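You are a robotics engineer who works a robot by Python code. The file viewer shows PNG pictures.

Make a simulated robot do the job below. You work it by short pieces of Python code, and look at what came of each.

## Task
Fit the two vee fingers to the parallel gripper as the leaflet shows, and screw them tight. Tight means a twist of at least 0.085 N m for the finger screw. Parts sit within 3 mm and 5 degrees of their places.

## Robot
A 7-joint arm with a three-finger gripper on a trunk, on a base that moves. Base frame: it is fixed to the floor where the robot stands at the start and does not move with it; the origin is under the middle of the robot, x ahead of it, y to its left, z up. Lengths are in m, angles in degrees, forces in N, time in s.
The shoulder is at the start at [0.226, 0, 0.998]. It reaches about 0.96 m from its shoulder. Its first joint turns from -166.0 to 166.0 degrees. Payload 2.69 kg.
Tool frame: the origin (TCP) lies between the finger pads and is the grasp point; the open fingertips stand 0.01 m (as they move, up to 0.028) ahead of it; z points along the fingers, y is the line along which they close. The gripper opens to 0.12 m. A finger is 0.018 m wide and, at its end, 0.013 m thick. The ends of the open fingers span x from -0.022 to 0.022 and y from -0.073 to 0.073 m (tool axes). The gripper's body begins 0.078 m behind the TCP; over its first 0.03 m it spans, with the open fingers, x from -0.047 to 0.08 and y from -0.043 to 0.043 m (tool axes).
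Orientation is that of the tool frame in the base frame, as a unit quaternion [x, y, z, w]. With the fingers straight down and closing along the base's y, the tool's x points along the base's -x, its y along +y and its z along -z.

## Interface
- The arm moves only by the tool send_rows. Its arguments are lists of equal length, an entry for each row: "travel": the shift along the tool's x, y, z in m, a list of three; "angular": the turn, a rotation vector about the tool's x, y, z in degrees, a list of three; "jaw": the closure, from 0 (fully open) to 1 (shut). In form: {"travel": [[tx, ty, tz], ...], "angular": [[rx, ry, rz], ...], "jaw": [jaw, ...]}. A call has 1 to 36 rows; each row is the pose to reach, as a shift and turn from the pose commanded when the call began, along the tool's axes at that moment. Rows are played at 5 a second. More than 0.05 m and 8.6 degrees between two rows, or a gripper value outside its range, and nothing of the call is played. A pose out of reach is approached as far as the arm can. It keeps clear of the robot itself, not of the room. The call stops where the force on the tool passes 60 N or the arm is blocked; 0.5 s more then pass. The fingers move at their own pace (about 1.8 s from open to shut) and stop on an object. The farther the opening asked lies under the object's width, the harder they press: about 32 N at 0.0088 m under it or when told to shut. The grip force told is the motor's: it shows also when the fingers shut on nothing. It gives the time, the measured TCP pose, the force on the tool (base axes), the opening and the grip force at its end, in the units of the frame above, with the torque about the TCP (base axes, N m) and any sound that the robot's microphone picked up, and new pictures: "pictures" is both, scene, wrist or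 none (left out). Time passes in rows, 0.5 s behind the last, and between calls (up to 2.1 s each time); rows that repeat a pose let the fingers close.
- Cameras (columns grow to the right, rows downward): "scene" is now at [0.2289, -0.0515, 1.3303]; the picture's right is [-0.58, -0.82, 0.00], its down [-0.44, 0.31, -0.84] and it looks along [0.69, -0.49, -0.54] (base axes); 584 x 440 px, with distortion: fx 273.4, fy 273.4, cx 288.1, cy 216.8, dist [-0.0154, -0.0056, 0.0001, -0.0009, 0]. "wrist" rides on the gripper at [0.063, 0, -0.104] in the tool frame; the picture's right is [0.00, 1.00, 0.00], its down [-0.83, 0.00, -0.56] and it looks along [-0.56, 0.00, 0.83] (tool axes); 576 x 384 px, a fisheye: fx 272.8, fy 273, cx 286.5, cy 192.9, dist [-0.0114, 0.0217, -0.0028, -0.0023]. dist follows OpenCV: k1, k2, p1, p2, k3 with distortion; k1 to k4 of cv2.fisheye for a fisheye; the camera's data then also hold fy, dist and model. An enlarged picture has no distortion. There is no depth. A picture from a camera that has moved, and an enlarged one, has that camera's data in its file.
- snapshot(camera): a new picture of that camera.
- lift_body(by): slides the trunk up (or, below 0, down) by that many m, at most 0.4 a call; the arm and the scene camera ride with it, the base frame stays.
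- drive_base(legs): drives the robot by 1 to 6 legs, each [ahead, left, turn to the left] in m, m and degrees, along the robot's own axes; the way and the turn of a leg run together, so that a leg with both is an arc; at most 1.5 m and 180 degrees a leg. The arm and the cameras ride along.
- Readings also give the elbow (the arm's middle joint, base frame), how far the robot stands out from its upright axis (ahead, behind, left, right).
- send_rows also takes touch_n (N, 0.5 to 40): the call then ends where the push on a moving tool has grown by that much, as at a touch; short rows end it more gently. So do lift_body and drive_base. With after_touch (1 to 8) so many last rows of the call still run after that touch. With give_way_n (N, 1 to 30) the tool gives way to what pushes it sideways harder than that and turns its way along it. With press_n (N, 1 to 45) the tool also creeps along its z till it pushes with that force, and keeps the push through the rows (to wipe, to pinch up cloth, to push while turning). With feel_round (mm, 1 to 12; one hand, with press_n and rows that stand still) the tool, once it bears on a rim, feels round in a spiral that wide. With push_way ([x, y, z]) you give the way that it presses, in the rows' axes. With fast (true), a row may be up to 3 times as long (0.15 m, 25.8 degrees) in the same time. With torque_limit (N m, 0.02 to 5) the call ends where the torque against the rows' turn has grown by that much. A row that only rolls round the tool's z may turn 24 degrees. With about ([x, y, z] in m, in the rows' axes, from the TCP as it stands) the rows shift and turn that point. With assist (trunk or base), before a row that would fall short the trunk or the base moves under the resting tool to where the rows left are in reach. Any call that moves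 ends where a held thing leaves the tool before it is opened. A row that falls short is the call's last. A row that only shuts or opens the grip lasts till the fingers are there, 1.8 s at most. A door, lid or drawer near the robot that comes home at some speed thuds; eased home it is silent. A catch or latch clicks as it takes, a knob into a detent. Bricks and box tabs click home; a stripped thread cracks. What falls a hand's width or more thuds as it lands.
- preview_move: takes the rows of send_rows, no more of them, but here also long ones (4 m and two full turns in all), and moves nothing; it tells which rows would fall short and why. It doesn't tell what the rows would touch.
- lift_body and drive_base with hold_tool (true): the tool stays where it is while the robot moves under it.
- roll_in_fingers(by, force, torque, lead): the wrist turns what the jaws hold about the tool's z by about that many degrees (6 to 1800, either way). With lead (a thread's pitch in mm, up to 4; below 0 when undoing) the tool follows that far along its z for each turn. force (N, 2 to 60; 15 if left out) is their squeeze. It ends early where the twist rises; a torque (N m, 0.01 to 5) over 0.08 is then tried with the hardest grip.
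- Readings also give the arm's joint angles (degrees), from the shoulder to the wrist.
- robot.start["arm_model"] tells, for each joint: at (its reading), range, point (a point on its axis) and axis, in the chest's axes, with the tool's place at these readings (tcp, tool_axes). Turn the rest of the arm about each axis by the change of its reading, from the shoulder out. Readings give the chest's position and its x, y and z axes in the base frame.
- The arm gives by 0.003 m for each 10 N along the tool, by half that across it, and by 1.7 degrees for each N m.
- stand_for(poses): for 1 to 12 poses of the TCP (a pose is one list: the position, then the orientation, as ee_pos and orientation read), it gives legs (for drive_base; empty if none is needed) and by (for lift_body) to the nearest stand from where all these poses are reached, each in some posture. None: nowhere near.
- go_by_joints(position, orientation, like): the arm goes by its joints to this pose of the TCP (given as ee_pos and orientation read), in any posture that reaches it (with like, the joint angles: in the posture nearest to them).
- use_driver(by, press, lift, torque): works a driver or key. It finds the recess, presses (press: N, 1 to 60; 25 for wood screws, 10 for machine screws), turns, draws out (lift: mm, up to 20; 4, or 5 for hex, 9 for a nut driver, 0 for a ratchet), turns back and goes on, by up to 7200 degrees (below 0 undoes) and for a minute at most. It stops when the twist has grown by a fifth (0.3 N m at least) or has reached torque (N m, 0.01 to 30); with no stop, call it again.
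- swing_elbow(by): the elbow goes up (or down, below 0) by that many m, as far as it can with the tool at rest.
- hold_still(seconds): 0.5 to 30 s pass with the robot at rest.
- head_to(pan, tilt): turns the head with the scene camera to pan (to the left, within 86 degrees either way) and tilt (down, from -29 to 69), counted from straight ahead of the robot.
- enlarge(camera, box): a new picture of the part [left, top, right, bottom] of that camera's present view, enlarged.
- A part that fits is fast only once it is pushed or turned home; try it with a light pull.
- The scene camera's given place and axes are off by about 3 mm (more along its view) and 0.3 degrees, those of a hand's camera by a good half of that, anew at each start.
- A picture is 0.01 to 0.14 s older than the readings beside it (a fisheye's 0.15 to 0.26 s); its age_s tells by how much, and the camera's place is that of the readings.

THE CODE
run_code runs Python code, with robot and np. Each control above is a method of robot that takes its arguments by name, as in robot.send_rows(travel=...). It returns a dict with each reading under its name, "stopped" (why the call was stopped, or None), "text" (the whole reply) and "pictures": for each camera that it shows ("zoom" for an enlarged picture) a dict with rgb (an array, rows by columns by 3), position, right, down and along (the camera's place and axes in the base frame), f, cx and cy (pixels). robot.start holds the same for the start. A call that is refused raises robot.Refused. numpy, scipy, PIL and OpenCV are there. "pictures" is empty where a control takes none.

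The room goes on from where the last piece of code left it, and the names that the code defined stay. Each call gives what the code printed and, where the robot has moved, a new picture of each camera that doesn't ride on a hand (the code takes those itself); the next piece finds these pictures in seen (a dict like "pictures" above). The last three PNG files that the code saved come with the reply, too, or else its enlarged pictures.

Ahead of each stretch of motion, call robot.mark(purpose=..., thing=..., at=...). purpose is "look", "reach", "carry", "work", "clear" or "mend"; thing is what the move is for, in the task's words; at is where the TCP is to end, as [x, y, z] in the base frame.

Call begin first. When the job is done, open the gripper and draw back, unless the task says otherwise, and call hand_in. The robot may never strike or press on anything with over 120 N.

Request:
begin()

```text
The code runs in /workdir/runs/start0.
time_s: 0.0
ee_pos: [0.5623, 0.1168, 1.002]
orientation: [0.001, 1.0, 0.0, 0.0]
ft_force: [-0.1, 0.7, 1.2]
moment: [-0.01, -0.02, -0.01]
opening: 0.1201
grip_force: 0.0
joint angles: [-83.5, 107.1, 60.4, 118.7, 59.8, 105.7, 136.0]
elbow: [0.2945, 0.3336, 1.1215]
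trunk travel left (down, up): [-0.575, 0.038]
robot x, y, heading: [-0.0027, -0.0025, -0.1]
stands out: [0.613, 0.306, 0.407, 0.306]
chest position: [0.1262, -0.0004, 0.9984]
chest axes: [[1.0, 0.0, 0.0], [0.0, 1.0, 0.0], [0.0, 0.0, 1.0]]
head pan, tilt: [-35.2, 32.7]
at 0 s; pictures: scene
```

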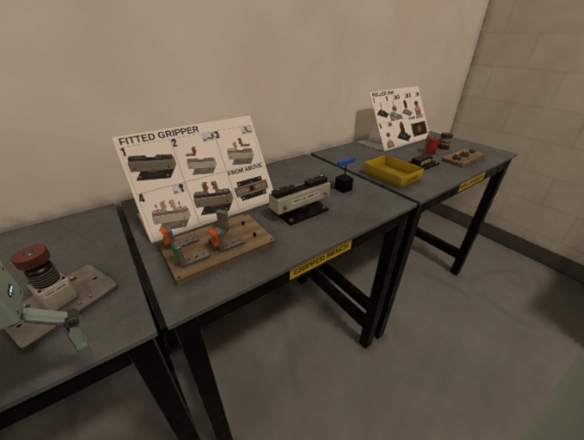

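```python
import numpy as np, cv2
from PIL import Image
print(robot.start.keys())
print(robot.start['arm_model'])
def save(p,name):
    Image.fromarray(p['rgb']).save(name)
r=robot.enlarge(camera='scene',box=[105,105,285,245]); z1=r['pictures']['zoom']; save(z1,'a.png'); print(z1['rgb'].shape,{k:v for k,v in z1.items() if k!='rgb'})
r=robot.enlarge(camera='scene',box=[150,195,290,295]); z2=r['pictures']['zoom']; save(z2,'b.png')
r=robot.enlarge(camera='scene',box=[255,145,375,235]); z3=r['pictures']['zoom']; save(z3,'c.png')
print(r['text'])
```

```text
dict_keys(['stopped', 'text', 'time_s', 'ee_pos', 'orientation', 'ft_force', 'moment', 'opening', 'grip_force', 'joint angles', 'elbow', 'trunk travel left (down, up)', 'robot x, y, heading', 'stands out', 'chest position', 'chest axes', 'head pan, tilt', 'pictures', 'arm_model'])
{'at': [-83.54, 107.15, 60.44, 118.71, 59.83, 105.72, 136.03], 'range': [[-164.0, 164.0], [-66.0, 124.0], [-147.0, 147.0], [2.0, 147.0], [-164.0, 164.0], [-115.0, 115.0], [-172.0, 172.0]], 'point': [[0.1, 0.0, 0.1], [0.1, 0.0, 0.0], [0.1116, 0.1025, 0.0318], [0.1686, 0.3333, 0.1228], [0.266, 0.2815, 0.1712], [0.4355, 0.1178, 0.2377], [0.4356, 0.1178, 0.1677]], 'axis': [[0.0, 0.0, -1.0], [0.9937, -0.1125, 0.0], [0.1075, 0.9495, 0.2948], [0.519, 0.1993, -0.8312], [0.692, -0.6687, 0.2718], [0.6946, 0.7194, 0.0017], [0.0018, 0.0006, -1.0]], 'slides': [False, False, False, False, False, False, False], 'tcp': [0.4359, 0.1179, 0.0023], 'tool_axes': [[-1.0, 0.0004, -0.0018], [0.0004, 1.0, 0.0006], [0.0018, 0.0006, -1.0]]}
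(443, 584, 3) {'position': array([ 0.2289, -0.0515,  1.3303]), 'right': array([-0.5767, -0.817 ,  0.    ]), 'down': array([-0.4419,  0.3119, -0.8411]), 'along': array([ 0.6871, -0.4851, -0.5409]), 'f': 856.3, 'cx': 586.2, 'cy': 353.9, 'age_s': 0.097}
4.85 times; it has an f, cx and cy of its own
at 0 s; pictures: a.png, b.png, c.png
```

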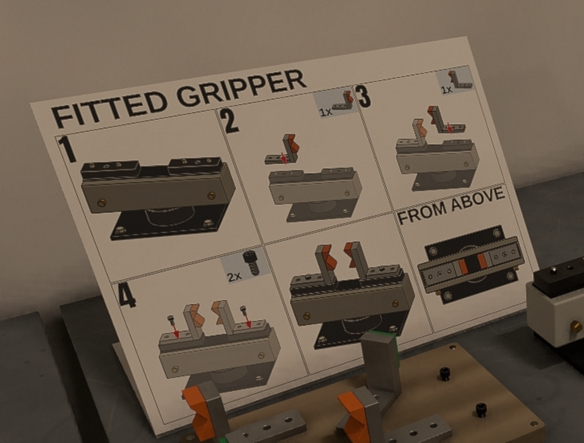

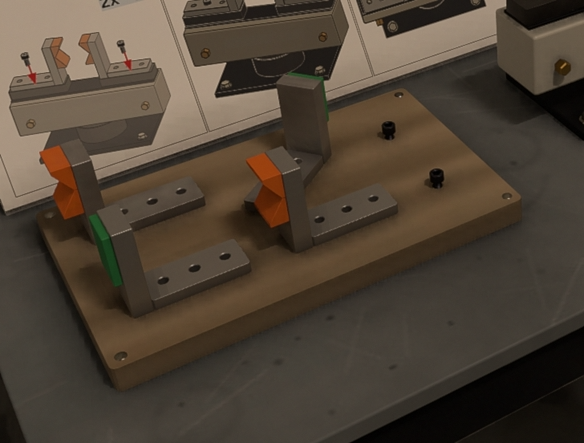

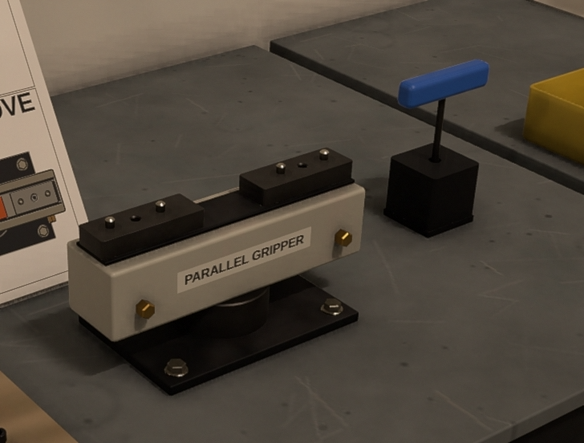

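```python
def zoom(box,name,cam='scene'):
    r=robot.enlarge(camera=cam,box=box); z=r['pictures']['zoom']; save(z,name); return z
za=zoom([165,120,255,185],'a.png')
zb=zoom([185,165,275,230],'b.png')
zc=zoom([130,170,220,240],'c.png')
```

```text
at 0 s; pictures: a.png, b.png, c.png
```

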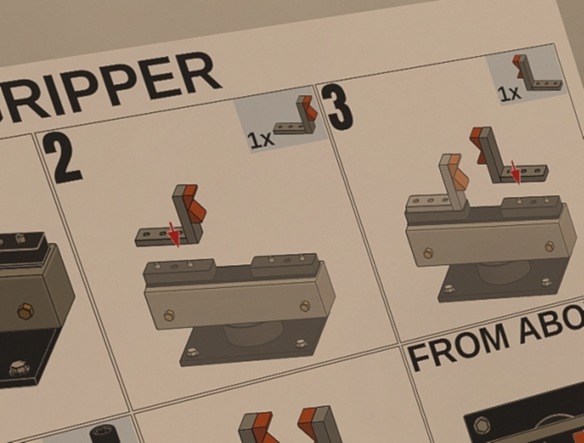

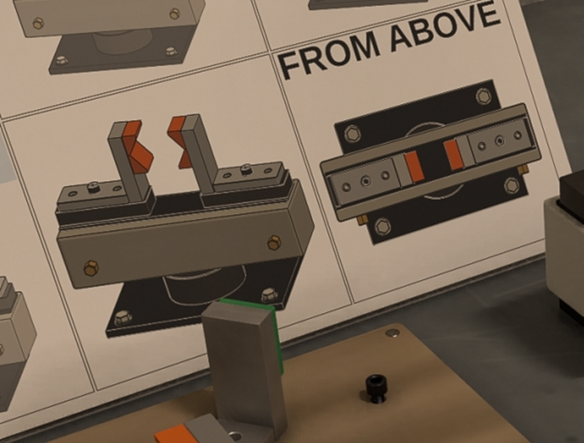

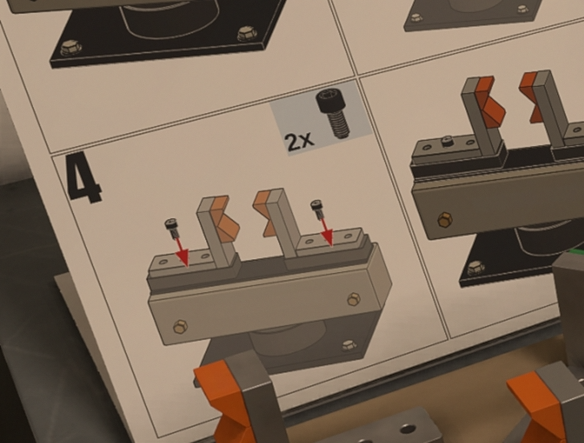

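```python
from scipy.spatial.transform import Rotation as R
S0=robot.start['pictures']['scene']
print({k:v for k,v in S0.items() if k!='rgb'})
def ray(p,uv):
    uv=np.array(uv,float).reshape(-1,1,2)
    K=np.array([[p['f'],0,p['cx']],[0,p.get('fy',p['f']),p['cy']],[0,0,1]],float)
    if p.get('dist') is not None and len(p['dist']):
        if 'fish' in str(p.get('model')):
            n=cv2.fisheye.undistortPoints(uv,K,np.array(p['dist'],float))
        else:
            n=cv2.undistortPoints(uv,K,np.array(p['dist'],float))
    else:
        n=(uv-K[:2,2])/np.array([K[0,0],K[1,1]])
    n=n.reshape(2)
    d=np.array(p['right'])*n[0]+np.array(p['down'])*n[1]+np.array(p['along'])
    return np.array(p['position'],float),d/np.linalg.norm(d)
def onz(p,uv,z):
    o,d=ray(p,uv); return o+d*(z-o[2])/d[2]
def proj(p,X):
    X=np.array(X,float).reshape(-1,3)-np.array(p['position'])
    c=np.stack([X@np.array(p['right']),X@np.array(p['down']),X@np.array(p['along'])],1)
    K=np.array([[p['f'],0,p['cx']],[0,p.get('fy',p['f']),p['cy']],[0,0,1]],float)
    if p.get('dist') is not None and len(p['dist']):
        if 'fish' in str(p.get('model')):
            uv,_=cv2.fisheye.projectPoints(c.reshape(-1,1,3),np.zeros(3),np.zeros(3),K,np.array(p['dist'],float))
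        else:
            uv,_=cv2.projectPoints(c.reshape(-1,1,3),np.zeros(3),np.zeros(3),K,np.array(p['dist'],float))
        return uv.reshape(-1,2)
    return c[:,:2]/c[:,2:]*np.array([K[0,0],K[1,1]])+K[:2,2]
def tri(obs):
    A=np.zeros((3,3));b=np.zeros(3);rs=[]
    for p,uv in obs:
        o,d=ray(p,uv);M=np.eye(3)-np.outer(d,d);A+=M;b+=M@o;rs.append((o,M))
    X=np.linalg.solve(A,b)
    return X,[round(float(np.linalg.norm(M@(X-o)))*1000,2) for o,M in rs]
np.set_printoptions(precision=4,suppress=True,linewidth=160)
Image.fromarray(S0['rgb']).resize((1168,880),Image.LANCZOS).save('a.png')
zl=zoom([320,180,460,360],'b.png')
zm=zoom([120,280,300,440],'c.png')
print(onz(S0,(365,347),0))
for z in (0.7,0.75,0.8,0.85):
    print(z,onz(S0,(418,204),z),onz(S0,(168,328),z),onz(S0,(121,203),z),onz(S0,(310,153),z))
```

```text
{'position': array([ 0.2289, -0.0515,  1.3303]), 'right': array([-0.5767, -0.817 ,  0.    ]), 'down': array([-0.4419,  0.3119, -0.8411]), 'along': array([ 0.6871, -0.4851, -0.5409]), 'f': 273.4, 'cx': 288.1, 'cy': 216.8, 'fy': 273.4, 'dist': array([-0.0154, -0.0056,  0.0001, -0.0009,  0.    ]), 'model': 'radial', 'age_s': 0.097}
[ 0.6689 -0.8509  0.    ]
0.7 [ 0.7726 -1.1704  0.7   ] [ 0.7709 -0.0493  0.7   ] [ 1.5748 -0.0503  0.7   ] [ 1.5907 -1.1927  0.7   ]
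0.75 [ 0.7295 -1.0817  0.75  ] [ 0.7279 -0.0495  0.75  ] [ 1.4681 -0.0504  0.75  ] [ 1.4826 -1.1022  0.75  ]
0.8 [ 0.6864 -0.9929  0.8   ] [ 0.6849 -0.0497  0.8   ] [ 1.3613 -0.0505  0.8   ] [ 1.3746 -1.0116  0.8   ]
0.85 [ 0.6432 -0.9042  0.85  ] [ 0.6419 -0.0499  0.85  ] [ 1.2545 -0.0506  0.85  ] [ 1.2666 -0.9211  0.85  ]
at 0 s; pictures: a.png, b.png, c.png
```

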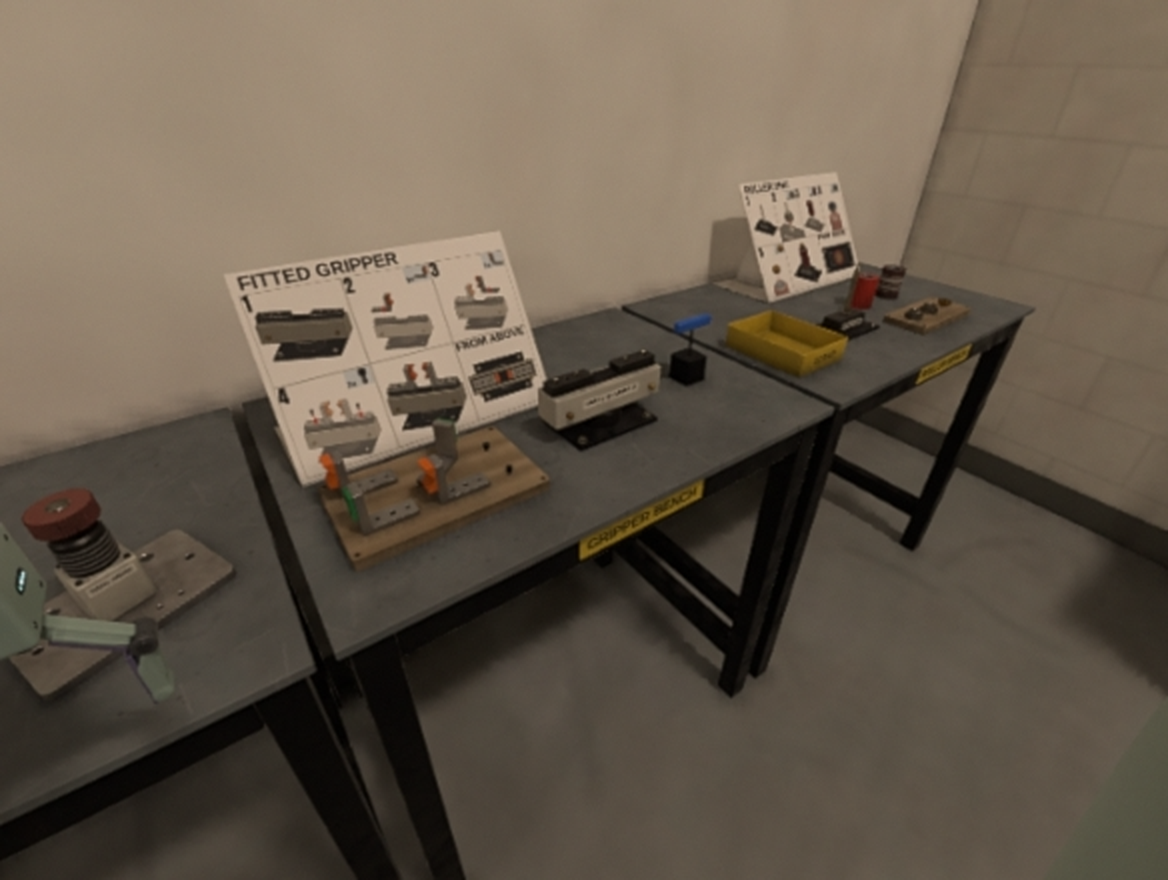

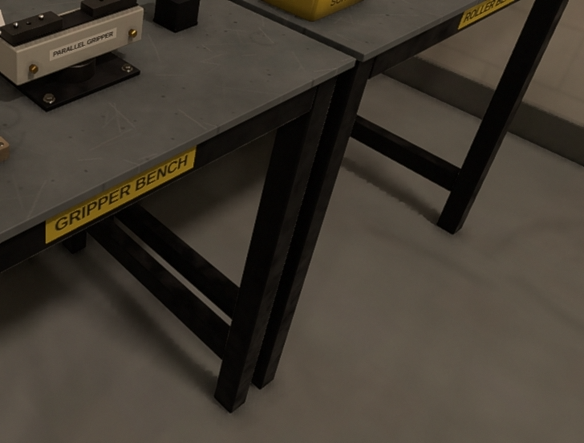

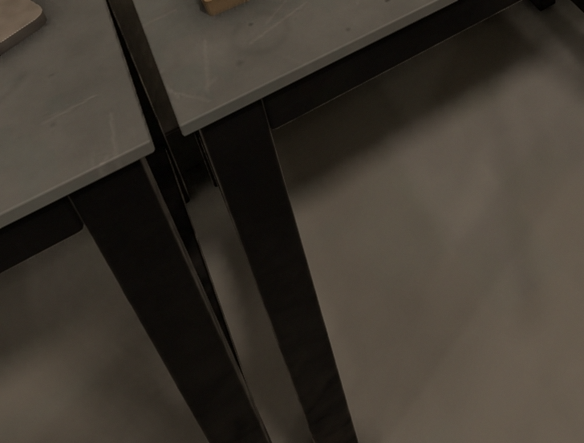

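```python
print(onz(zl,(231,412),0),onz(zl,(245,402),0),onz(zl,(214,398),0))
for z in (0.85,0.86,0.87):
    print(z,'corner',onz(zl,(356,60),z))
zt=0.86
for n,p,uv,z in [('board FL',z2,(120,390),zt),('board FR',z2,(521,218),zt),('screwA',z2,(388,138),zt+.016),('screwB',z2,(437,186),zt+.016),
  ('v1 midhole',z2,(152,201),zt+.026),('v2 midhole',z2,(346,209),zt+.026),('g plate FL',z3,(168,394),zt),('g plate FR',z3,(358,320),zt),('key block',z3,(428,237),zt),
  ('holeL',z3,(136,217),zt+.09),('holeR',z3,(303,165),zt+.09),('key top',z3,(443,75),zt+.11),('leaflet BL',z1,(160,440),zt),('leaflet BR',z1,(545,305),zt)]:
    print(n,onz(p,uv,z))
q=[0,1,0,0]
print(robot.stand_for(poses=[[0.80,-0.12,0.92]+q,[0.75,-0.2,0.92]+q,[0.85,-0.55,0.97]+q,[0.85,-0.75,1.0]+q,[0.85,-0.55,1.12]+q])['text'])
```

```text
[ 0.6606 -0.8471  0.    ] [ 0.6586 -0.8891  0.    ] [ 0.7033 -0.8418  0.    ]
0.85 corner [ 0.6432 -0.8986  0.85  ]
0.86 corner [ 0.6345 -0.8809  0.86  ]
0.87 corner [ 0.6259 -0.8633  0.87  ]
board FL [ 0.7331 -0.1004  0.86  ]
board FR [ 0.733  -0.3628  0.86  ]
screwA [ 0.846  -0.3246  0.876 ]
screwB [ 0.7767 -0.3251  0.876 ]
v1 midhole [ 0.8556 -0.1626  0.886 ]
v2 midhole [ 0.7766 -0.2602  0.886 ]
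g plate FL [ 0.7838 -0.4488  0.86  ]
g plate FR [ 0.7814 -0.6061  0.86  ]
key block [ 0.8408 -0.7314  0.86  ]
holeL [ 0.8491 -0.4703  0.95  ]
holeR [ 0.8477 -0.6067  0.95  ]
key top [ 0.8763 -0.7656  0.97  ]
leaflet BL [ 0.928  -0.0869  0.86  ]
leaflet BR [ 0.9351 -0.4939  0.86  ]
legs: [[0.3, -0.375, 0.0]]
by: 0.0
at 0 s; pictures: scene
```

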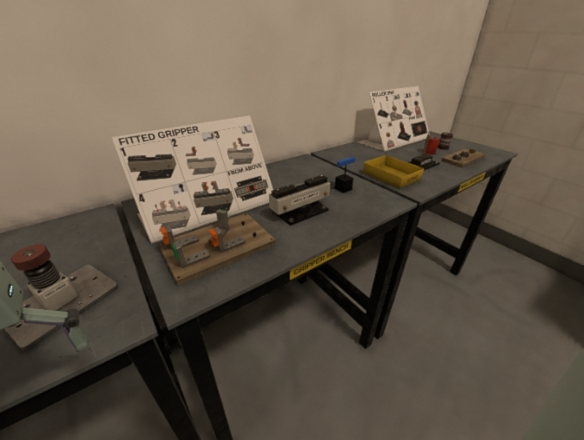

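```python
r=robot.snapshot(camera='wrist'); W0=r['pictures']['wrist']
Image.fromarray(W0['rgb']).resize((1152,768),Image.LANCZOS).save('a.png')
print({k:v for k,v in W0.items() if k!='rgb'})
zg=zoom([0,240,110,370],'b.png')
AM=robot.start['arm_model']
def fk(q,full=False):
    Rm=np.eye(3);t=np.zeros(3);pts=[]
    for i in range(7):
        a=np.array(AM['axis'][i]);a=a/np.linalg.norm(a);p=np.array(AM['point'][i])
        pts.append(Rm@p+t)
        Ri=R.from_rotvec(a*np.radians(q[i]-AM['at'][i])).as_matrix()
        t=Rm@(p-Ri@p)+t;Rm=Rm@Ri
    T=np.array(AM['tool_axes']).T
    if full: return Rm@np.array(AM['tcp'])+t,Rm@T,np.array(pts)
    return Rm@np.array(AM['tcp'])+t,Rm@T
print(fk(AM['at'],True))
```

```text
{'position': array([0.4983, 0.1179, 1.1049]), 'right': array([-0.0056,  1.    ,  0.0023]), 'down': array([0.8296, 0.0034, 0.5583]), 'along': array([ 0.5582,  0.005 , -0.8296]), 'f': 272.8, 'cx': 286.5, 'cy': 192.9, 'fy': 273.0, 'dist': array([-0.0114,  0.0217, -0.0028, -0.0023]), 'model': 'fisheye', 'age_s': 0.203}
(array([0.4359, 0.1179, 0.0023]), array([[-1.    ,  0.0004,  0.0018],
       [ 0.0004,  1.    ,  0.0006],
       [-0.0018,  0.0006, -1.    ]]), array([[0.1   , 0.    , 0.1   ],
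       [0.1   , 0.    , 0.    ],
       [0.1116, 0.1025, 0.0318],
       [0.1686, 0.3333, 0.1228],
       [0.266 , 0.2815, 0.1712],
       [0.4355, 0.1178, 0.2377],
       [0.4356, 0.1178, 0.1677]]))
at 0 s; pictures: a.png, b.png
```

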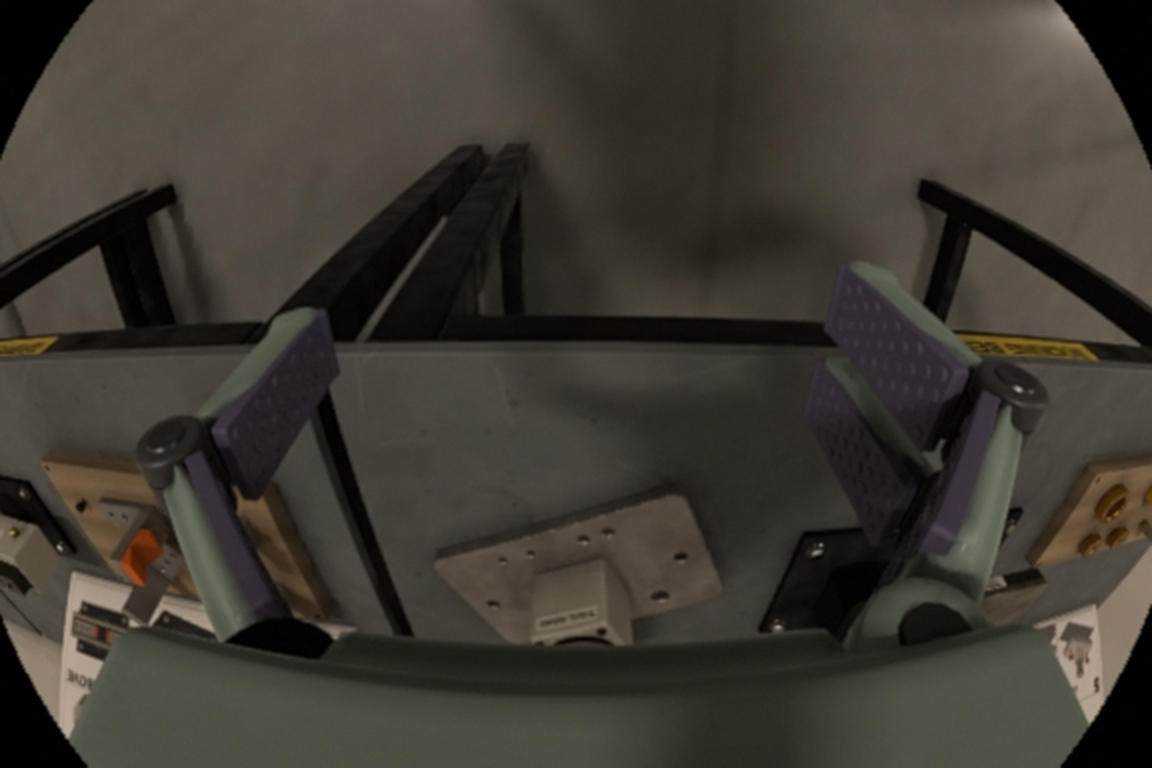

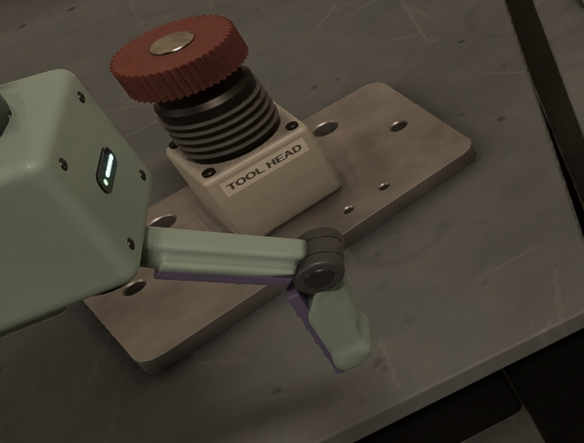

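```python
print('board FL top corner',tri([(z2,(113,369)),(W0,(325/2,618/2))]))
print('board FR top corner',tri([(z2,(521,197)),(W0,(44/2,458/2))]))
print('screwB',tri([(z2,(437,174)),(W0,(80/2,506/2))]))
print('toolhead plate corner',tri([(zg,(470,145)),(W0,(437/2,565/2))]))
print('toolhead', onz(zg,(172,42),0.99),onz(zg,(172,42),1.02),onz(zg,(265,232),0.87))
# heights from verticals
def vert(p,uv_bot,zb,uv_top):
    B=onz(p,uv_bot,zb);o,d=ray(p,uv_top)
    s=((B[:2]-o[:2])@d[:2])/(d[:2]@d[:2]);return B,o+s*d
print('green post',vert(z2,(135,318),0.876,(112,228)))
print('vee post',vert(z2,(296,252),0.876,(281,173)))
print('key',vert(z3,(434,159),0.905,(443,75)))
```

```text
board FL top corner (array([ 0.7883, -0.0783,  0.8876]), [51.37, 51.37])
board FR top corner (array([ 0.7461, -0.3721,  0.8629]), [1.87, 1.87])
screwB (array([ 0.7868, -0.3311,  0.8766]), [0.54, 0.54])
toolhead plate corner (array([0.826 , 0.0177, 0.8578]), [1.44, 1.44])
toolhead [0.8476 0.1287 0.99  ] [0.793  0.1128 1.02  ] [0.8007 0.1295 0.87  ]
green post (array([ 0.7663, -0.1222,  0.876 ]), array([ 0.7662, -0.1235,  0.9414]))
vee post (array([ 0.7676, -0.2211,  0.876 ]), array([ 0.7678, -0.2204,  0.9363]))
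key (array([ 0.8714, -0.7614,  0.905 ]), array([ 0.872 , -0.7608,  0.9724]))
at 0 s; pictures: none, as the robot has not moved
```

```python
robot.mark(purpose='reach',thing='vee finger on the gripper bench',at=[0.795,-0.30,1.0])
r=robot.drive_base(legs=[[0.23,-0.42,0]]); print(r['text'])
S1=r['pictures']['scene']
r=robot.head_to(pan=0,tilt=45); print(r['text'])
S2=r['pictures']['scene']; ST=r
r=robot.snapshot(camera='wrist'); W1=r['pictures']['wrist']
Image.fromarray(W1['rgb']).resize((1152,768),Image.LANCZOS).save('a.png')
```

```text
time_s: 3.8
ee_pos: [0.793, -0.309, 0.9997]
orientation: [0.007, 1.0, 0.0, 0.001]
ft_force: [0.2, -0.1, 0.9]
moment: [-0.02, -0.02, 0.03]
opening: 0.1201
grip_force: 0.1
joint angles: [-83.5, 107.2, 60.5, 118.7, 59.8, 105.7, 136.0]
elbow: [0.529, -0.0933, 1.121]
trunk travel left (down, up): [-0.575, 0.038]
robot x, y, heading: [0.2296, -0.4197, -1.0]
stands out: [0.613, 0.306, 0.407, 0.306]
chest position: [0.3555, -0.42, 0.9987]
chest axes: [[0.9999, -0.0154, 0.0003], [0.0154, 0.9999, -0.0003], [-0.0002, 0.0003, 1.0]]
head pan, tilt: [-35.2, 32.7]
time_s: 5.2
ee_pos: [0.7933, -0.3095, 0.9996]
orientation: [0.007, 1.0, 0.0, 0.001]
ft_force: [-0.2, -1.1, 0.1]
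moment: [0.04, 0.02, 0.0]
opening: 0.1201
grip_force: 0.0
joint angles: [-83.5, 107.1, 60.4, 118.7, 59.8, 105.7, 136.0]
elbow: [0.529, -0.0933, 1.121]
trunk travel left (down, up): [-0.575, 0.038]
robot x, y, heading: [0.2297, -0.4199, -1.0]
stands out: [0.613, 0.306, 0.407, 0.306]
chest position: [0.3558, -0.4205, 0.9987]
chest axes: [[0.9999, -0.0155, 0.0], [0.0155, 0.9999, 0.0], [0.0, 0.0, 1.0]]
head pan, tilt: [-0.1, 44.9]
at 5 s; pictures: scene, a.png
```

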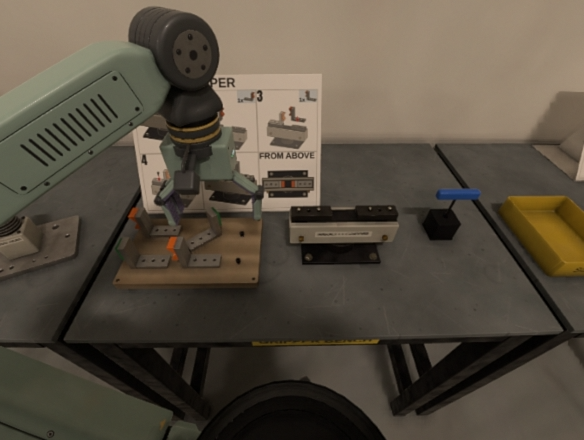

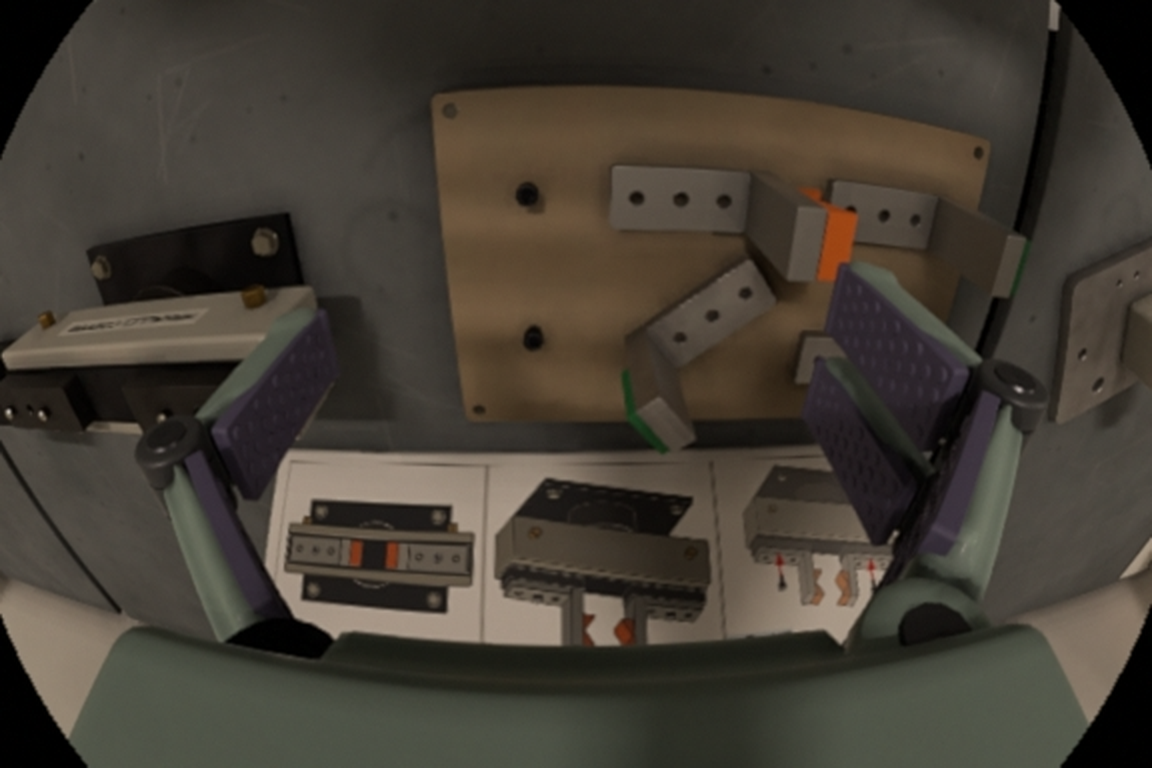

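```python
def big(p,name,s=2):
    im=Image.fromarray(p['rgb']); im.resize((im.width*s,im.height*s),Image.BICUBIC).save(name)
def zb2(box,name,cam='scene',s=2):
    z=robot.enlarge(camera=cam,box=box)['pictures']['zoom']; big(z,name,s); return z
G2=zb2([284,185,404,275],'a.png')
F2=zb2([110,195,260,295],'b.png')
K2=zb2([405,175,500,247],'c.png')
```

```text
at 5 s; pictures: a.png, b.png, c.png
```

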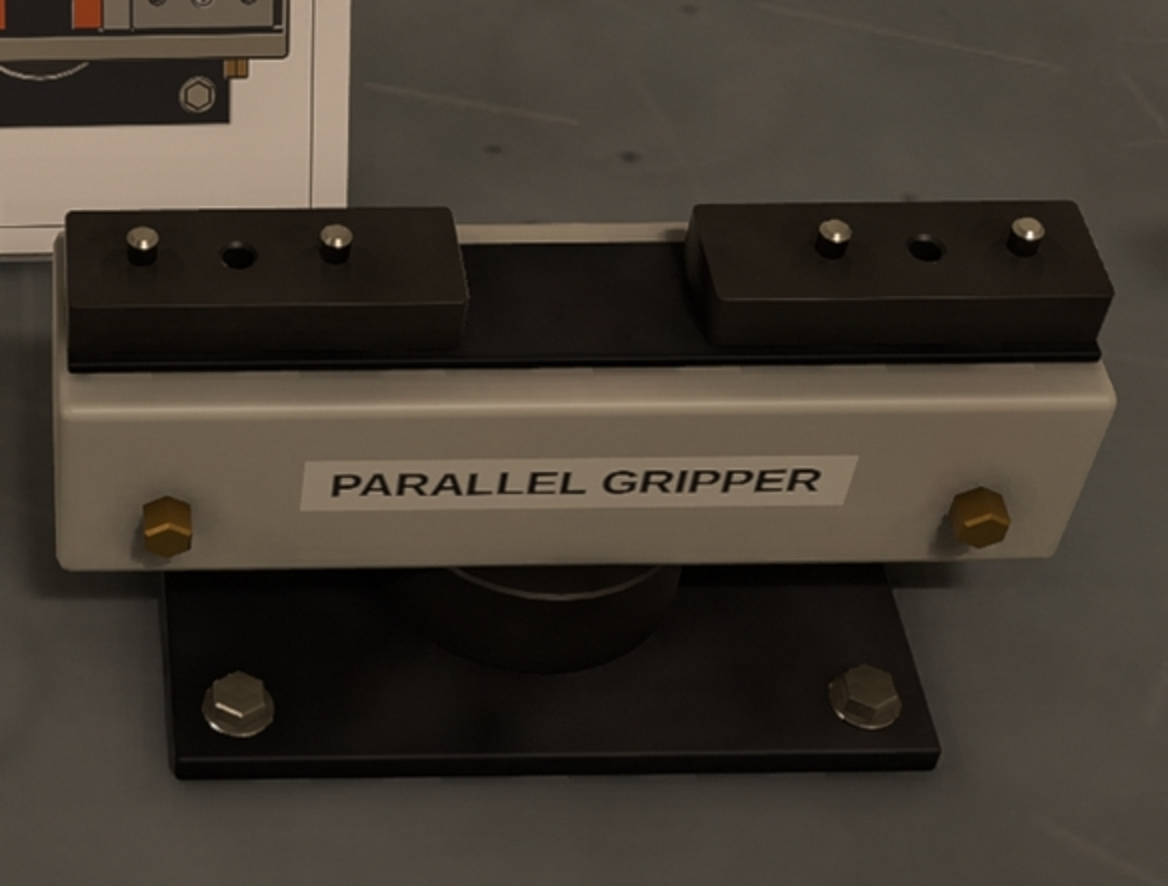

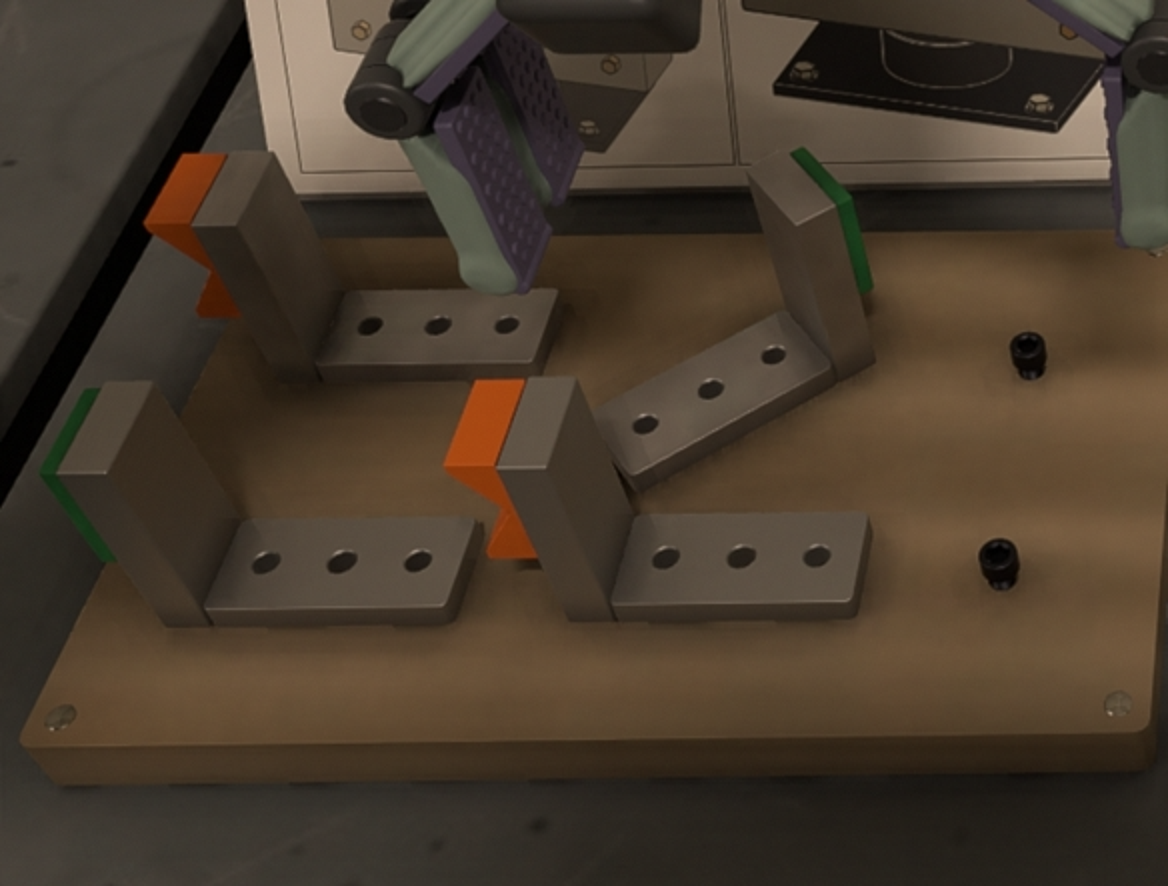

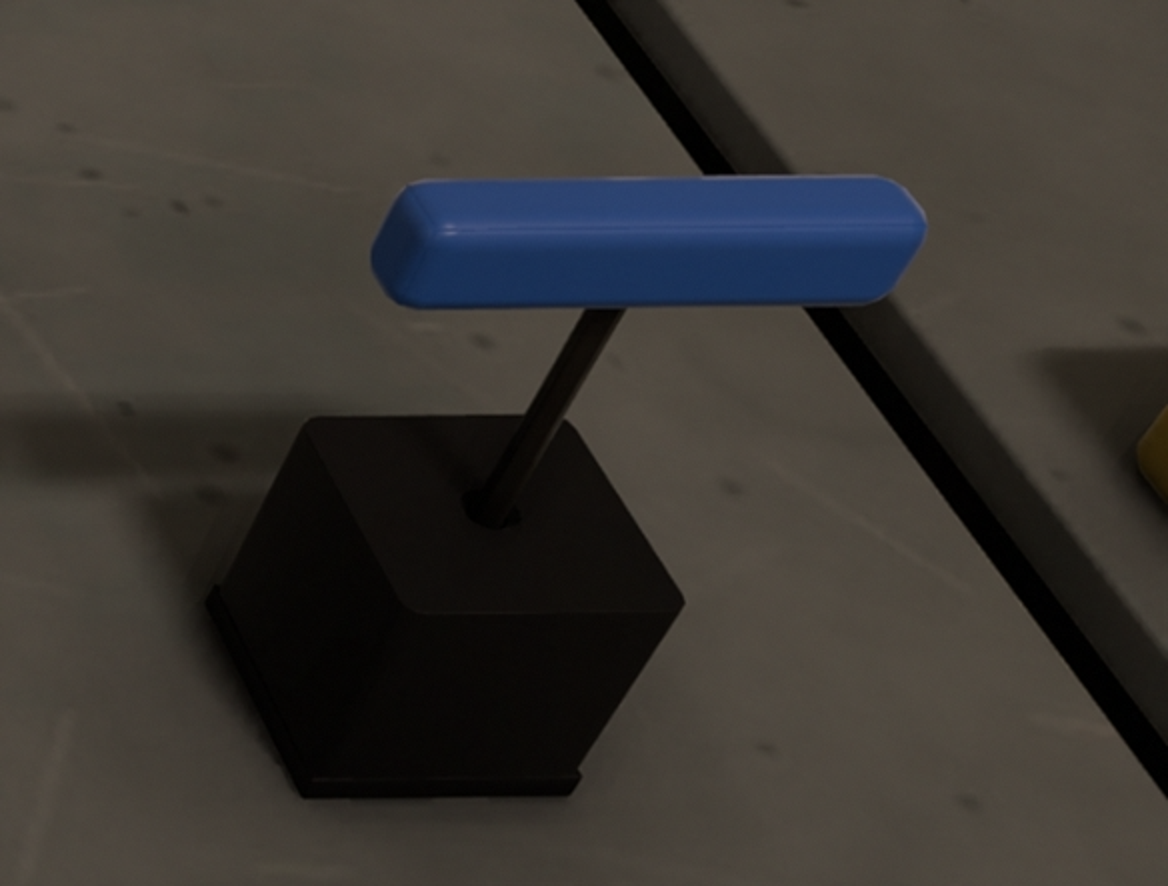

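```python
WF1=zb2([295,65,445,165],'a.png','wrist')
WS1=zb2([215,75,365,195],'b.png','wrist')
WG1=zb2([0,130,170,250],'c.png','wrist')
for p in (WF1,WS1,WG1): print(p['rgb'].shape,{k:v for k,v in p.items() if k!='rgb'})
```

```text
(576, 576, 3) {'position': array([ 0.7288, -0.308 ,  1.1038]), 'right': array([0.0121, 0.9999, 0.0013]), 'down': array([ 0.8301, -0.0107,  0.5575]), 'along': array([ 0.5575, -0.0057, -0.8301]), 'f': 836.1, 'cx': -26.4, 'cy': 573.5, 'age_s': 0.212}
(576, 576, 3) {'position': array([ 0.7288, -0.308 ,  1.1038]), 'right': array([0.0121, 0.9999, 0.0013]), 'down': array([ 0.8301, -0.0107,  0.5575]), 'along': array([ 0.5575, -0.0057, -0.8301]), 'f': 952.2, 'cx': 273.6, 'cy': 510.8, 'age_s': 0.212}
(576, 576, 3) {'position': array([ 0.7288, -0.308 ,  1.1038]), 'right': array([0.0121, 0.9999, 0.0013]), 'down': array([ 0.8301, -0.0107,  0.5575]), 'along': array([ 0.5575, -0.0057, -0.8301]), 'f': 436.8, 'cx': 775.0, 'cy': 296.1, 'age_s': 0.212}
at 5 s; pictures: a.png, b.png, c.png
```

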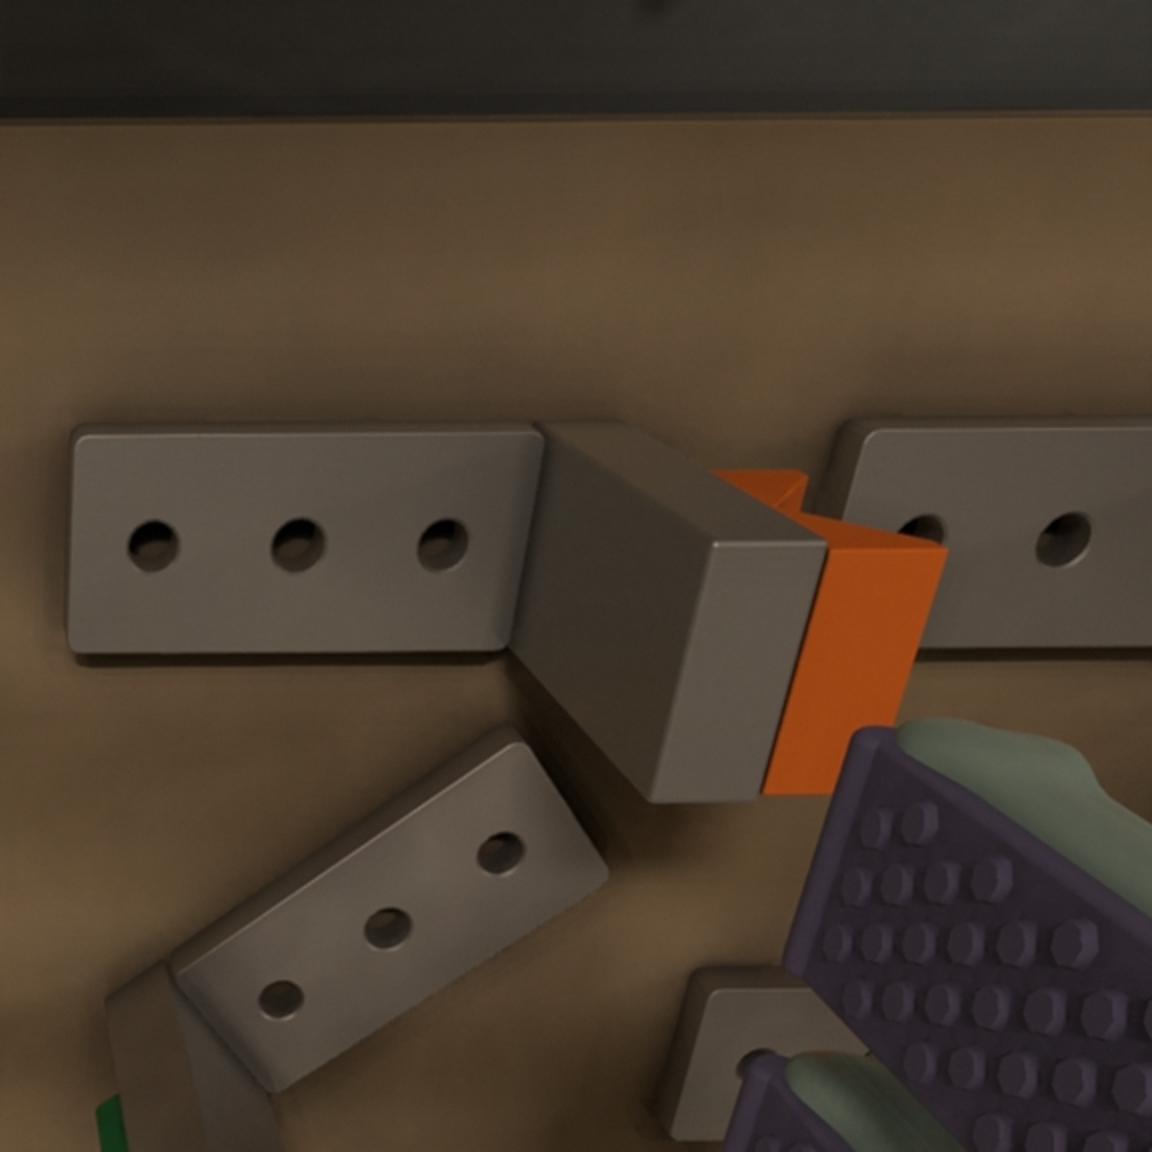

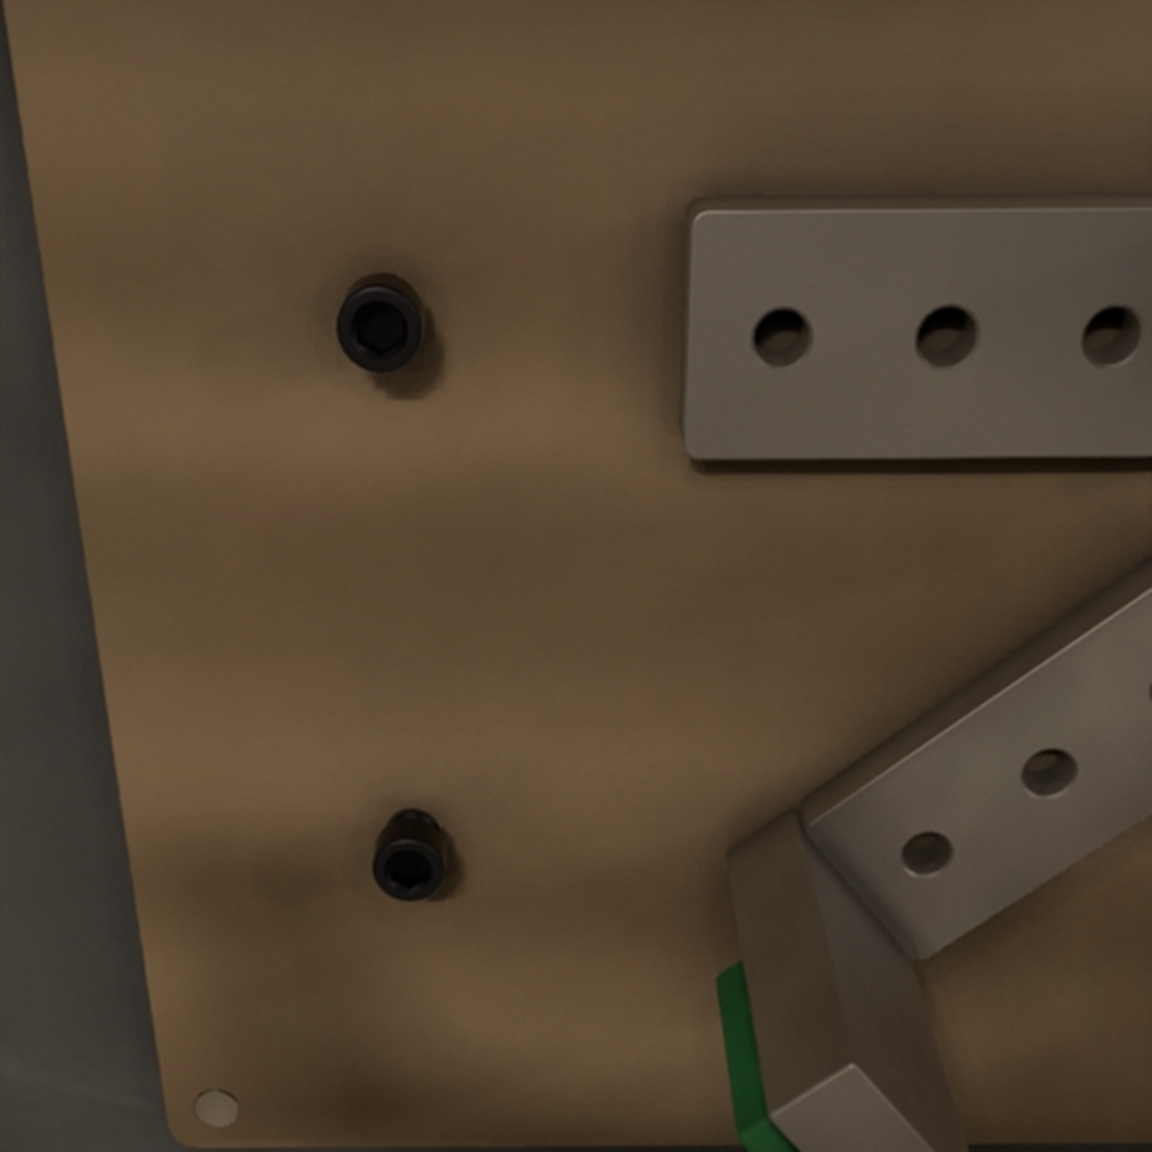

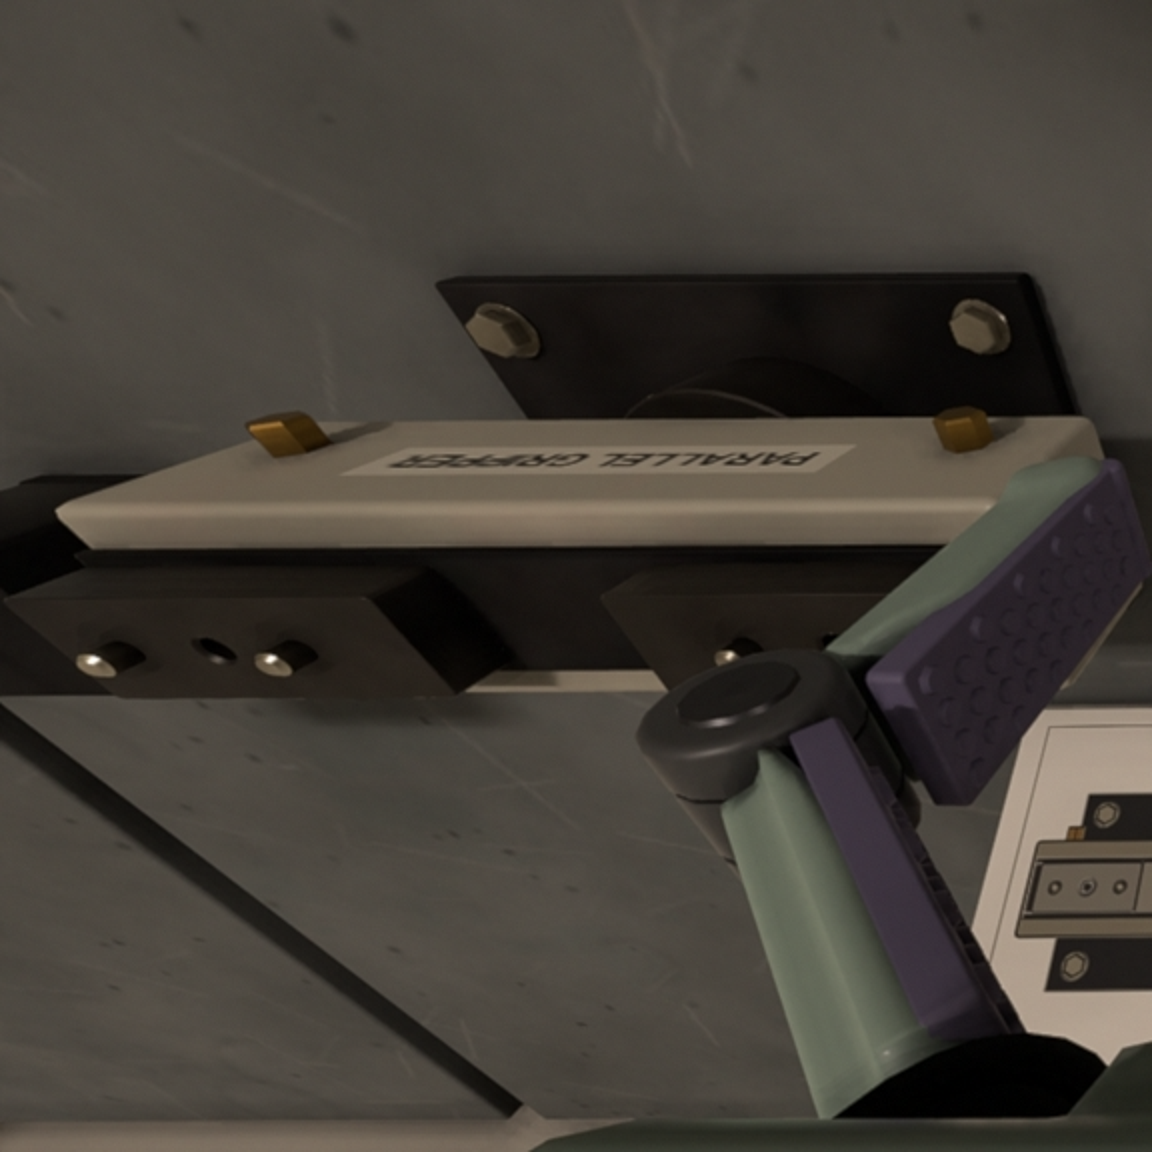

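```python
def h(u,v,s=2): return ((u+.5)/s-.5,(v+.5)/s-.5)
OBS={
'v2_h1':[(F2,h(666,557)),(WF1,h(442,545)),(z2,(319,218))],
'v2_h2':[(F2,h(741,556)),(WF1,h(298,545)),(z2,(346,208.5))],
'v2_h3':[(F2,h(817,555)),(WF1,h(153,546)),(z2,(373,199))],
'v2_top_fr':[(F2,h(546,468)),(WF1,h(714,543))],
'v2_top_br':[(F2,h(576,377)),(WF1,h(651,801))],
'v2_top_ofl':[(F2,h(445,465)),(WF1,h(946,548))],
'v2_top_mf':[(F2,h(497,467)),(WF1,h(828,545))],
'v2_foot_fr':[(F2,h(856,602)),(WF1,h(74,435))],
'v2_foot_br':[(F2,h(869,513)),(WF1,h(68,653))],
'g2_h1':[(F2,h(645,424)),(WF1,h(500,853))],
'g2_h3':[(F2,h(773,354)),(WF1,h(281,999))],
'g1_h2':[(F2,h(342,561)),(WF1,h(1063,538))],
'v1_h2':[(F2,h(438,325)),(z2,(152.5,201))],
'v1_h3':[(F2,h(507,324)),(z2,(181,191))],
'sB':[(F2,h(998,551)),(WS1,h(379,328)),(z2,(436.5,172.5))],
'sA':[(F2,h(1028,344)),(WS1,h(408,870)),(z2,(388.5,125))],
'holeR':[(G2,h(926,247)),(WG1,h(214,651)),(z3,(303,165))],
'holeL':[(G2,h(238,254)),(z3,(136,217))],
'pinR1':[(G2,h(835,232)),(WG1,h(271,662)),(z3,(281,165))],
'pinR2':[(G2,h(1027,230)),(WG1,h(92,664)),(z3,(324.5,151))],
'pinL1':[(G2,h(336,238)),(WG1,h(728,657)),(z3,(161.5,202))],
'pinL2':[(G2,h(143,240)),(z3,(110,218))],
'keyhole':[(K2,h(493,508)),(z3,(435,159))],
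}
for k,o in OBS.items():
    print(k,*tri(o[:2]), *(tri(o) if len(o)>2 else ()))
```

```text
v2_h1 [ 0.7863 -0.2456  0.8788] [1.76, 1.76] [ 0.7864 -0.2456  0.8789] [1.85, 1.69, 0.31]
v2_h2 [ 0.7864 -0.2643  0.8783] [1.79, 1.79] [ 0.7865 -0.2642  0.8782] [1.84, 1.74, 0.19]
v2_h3 [ 0.7867 -0.2832  0.8775] [1.85, 1.85] [ 0.7867 -0.2832  0.8775] [1.84, 1.86, 0.05]
v2_top_fr [ 0.7723 -0.2344  0.933 ] [1.85, 1.85]
v2_top_br [ 0.799  -0.2348  0.9338] [1.71, 1.71]
v2_top_ofl [ 0.7723 -0.2123  0.935 ] [1.69, 1.69]
v2_top_mf [ 0.7723 -0.2236  0.9339] [1.86, 1.86]
v2_foot_fr [ 0.7735 -0.2942  0.8753] [2.33, 2.33]
v2_foot_br [ 0.8017 -0.2936  0.8746] [1.74, 1.74]
g2_h1 [ 0.8295 -0.2307  0.8793] [1.65, 1.65]
g2_h3 [ 0.8546 -0.2595  0.8775] [1.73, 1.73]
g1_h2 [ 0.785  -0.1668  0.882 ] [1.42, 1.42]
v1_h2 [ 0.8687 -0.1652  0.8766] [0.01, 0.01]
v1_h3 [ 0.8691 -0.1842  0.8762] [0.02, 0.02]
sB [ 0.785  -0.3293  0.8796] [1.94, 1.94] [ 0.7846 -0.3294  0.8804] [1.87, 2.03, 0.18]
sA [ 0.8579 -0.3295  0.8758] [1.53, 1.53] [ 0.8554 -0.3298  0.8794] [1.47, 1.89, 0.47]
holeR [ 0.844  -0.6044  0.9511] [0.89, 0.89] [ 0.844  -0.604   0.9516] [0.71, 1.17, 0.65]
holeL [ 0.8454 -0.4681  0.9519] [0.38, 0.38]
pinR1 [ 0.8434 -0.5852  0.9561] [0.88, 0.88] [ 0.8434 -0.5844  0.9568] [0.77, 1.3, 1.07]
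pinR2 [ 0.8429 -0.6228  0.9567] [0.77, 0.77] [ 0.8429 -0.622   0.9574] [0.67, 1.19, 1.01]
pinL1 [ 0.8441 -0.4871  0.9554] [0.98, 0.98] [ 0.8435 -0.4865  0.9568] [0.66, 1.63, 1.23]
pinL2 [ 0.8454 -0.4491  0.9564] [0.76, 0.76]
keyhole [ 0.8751 -0.7675  0.9017] [0.6, 0.6]
at 5 s; pictures: none, as the robot has not moved
```

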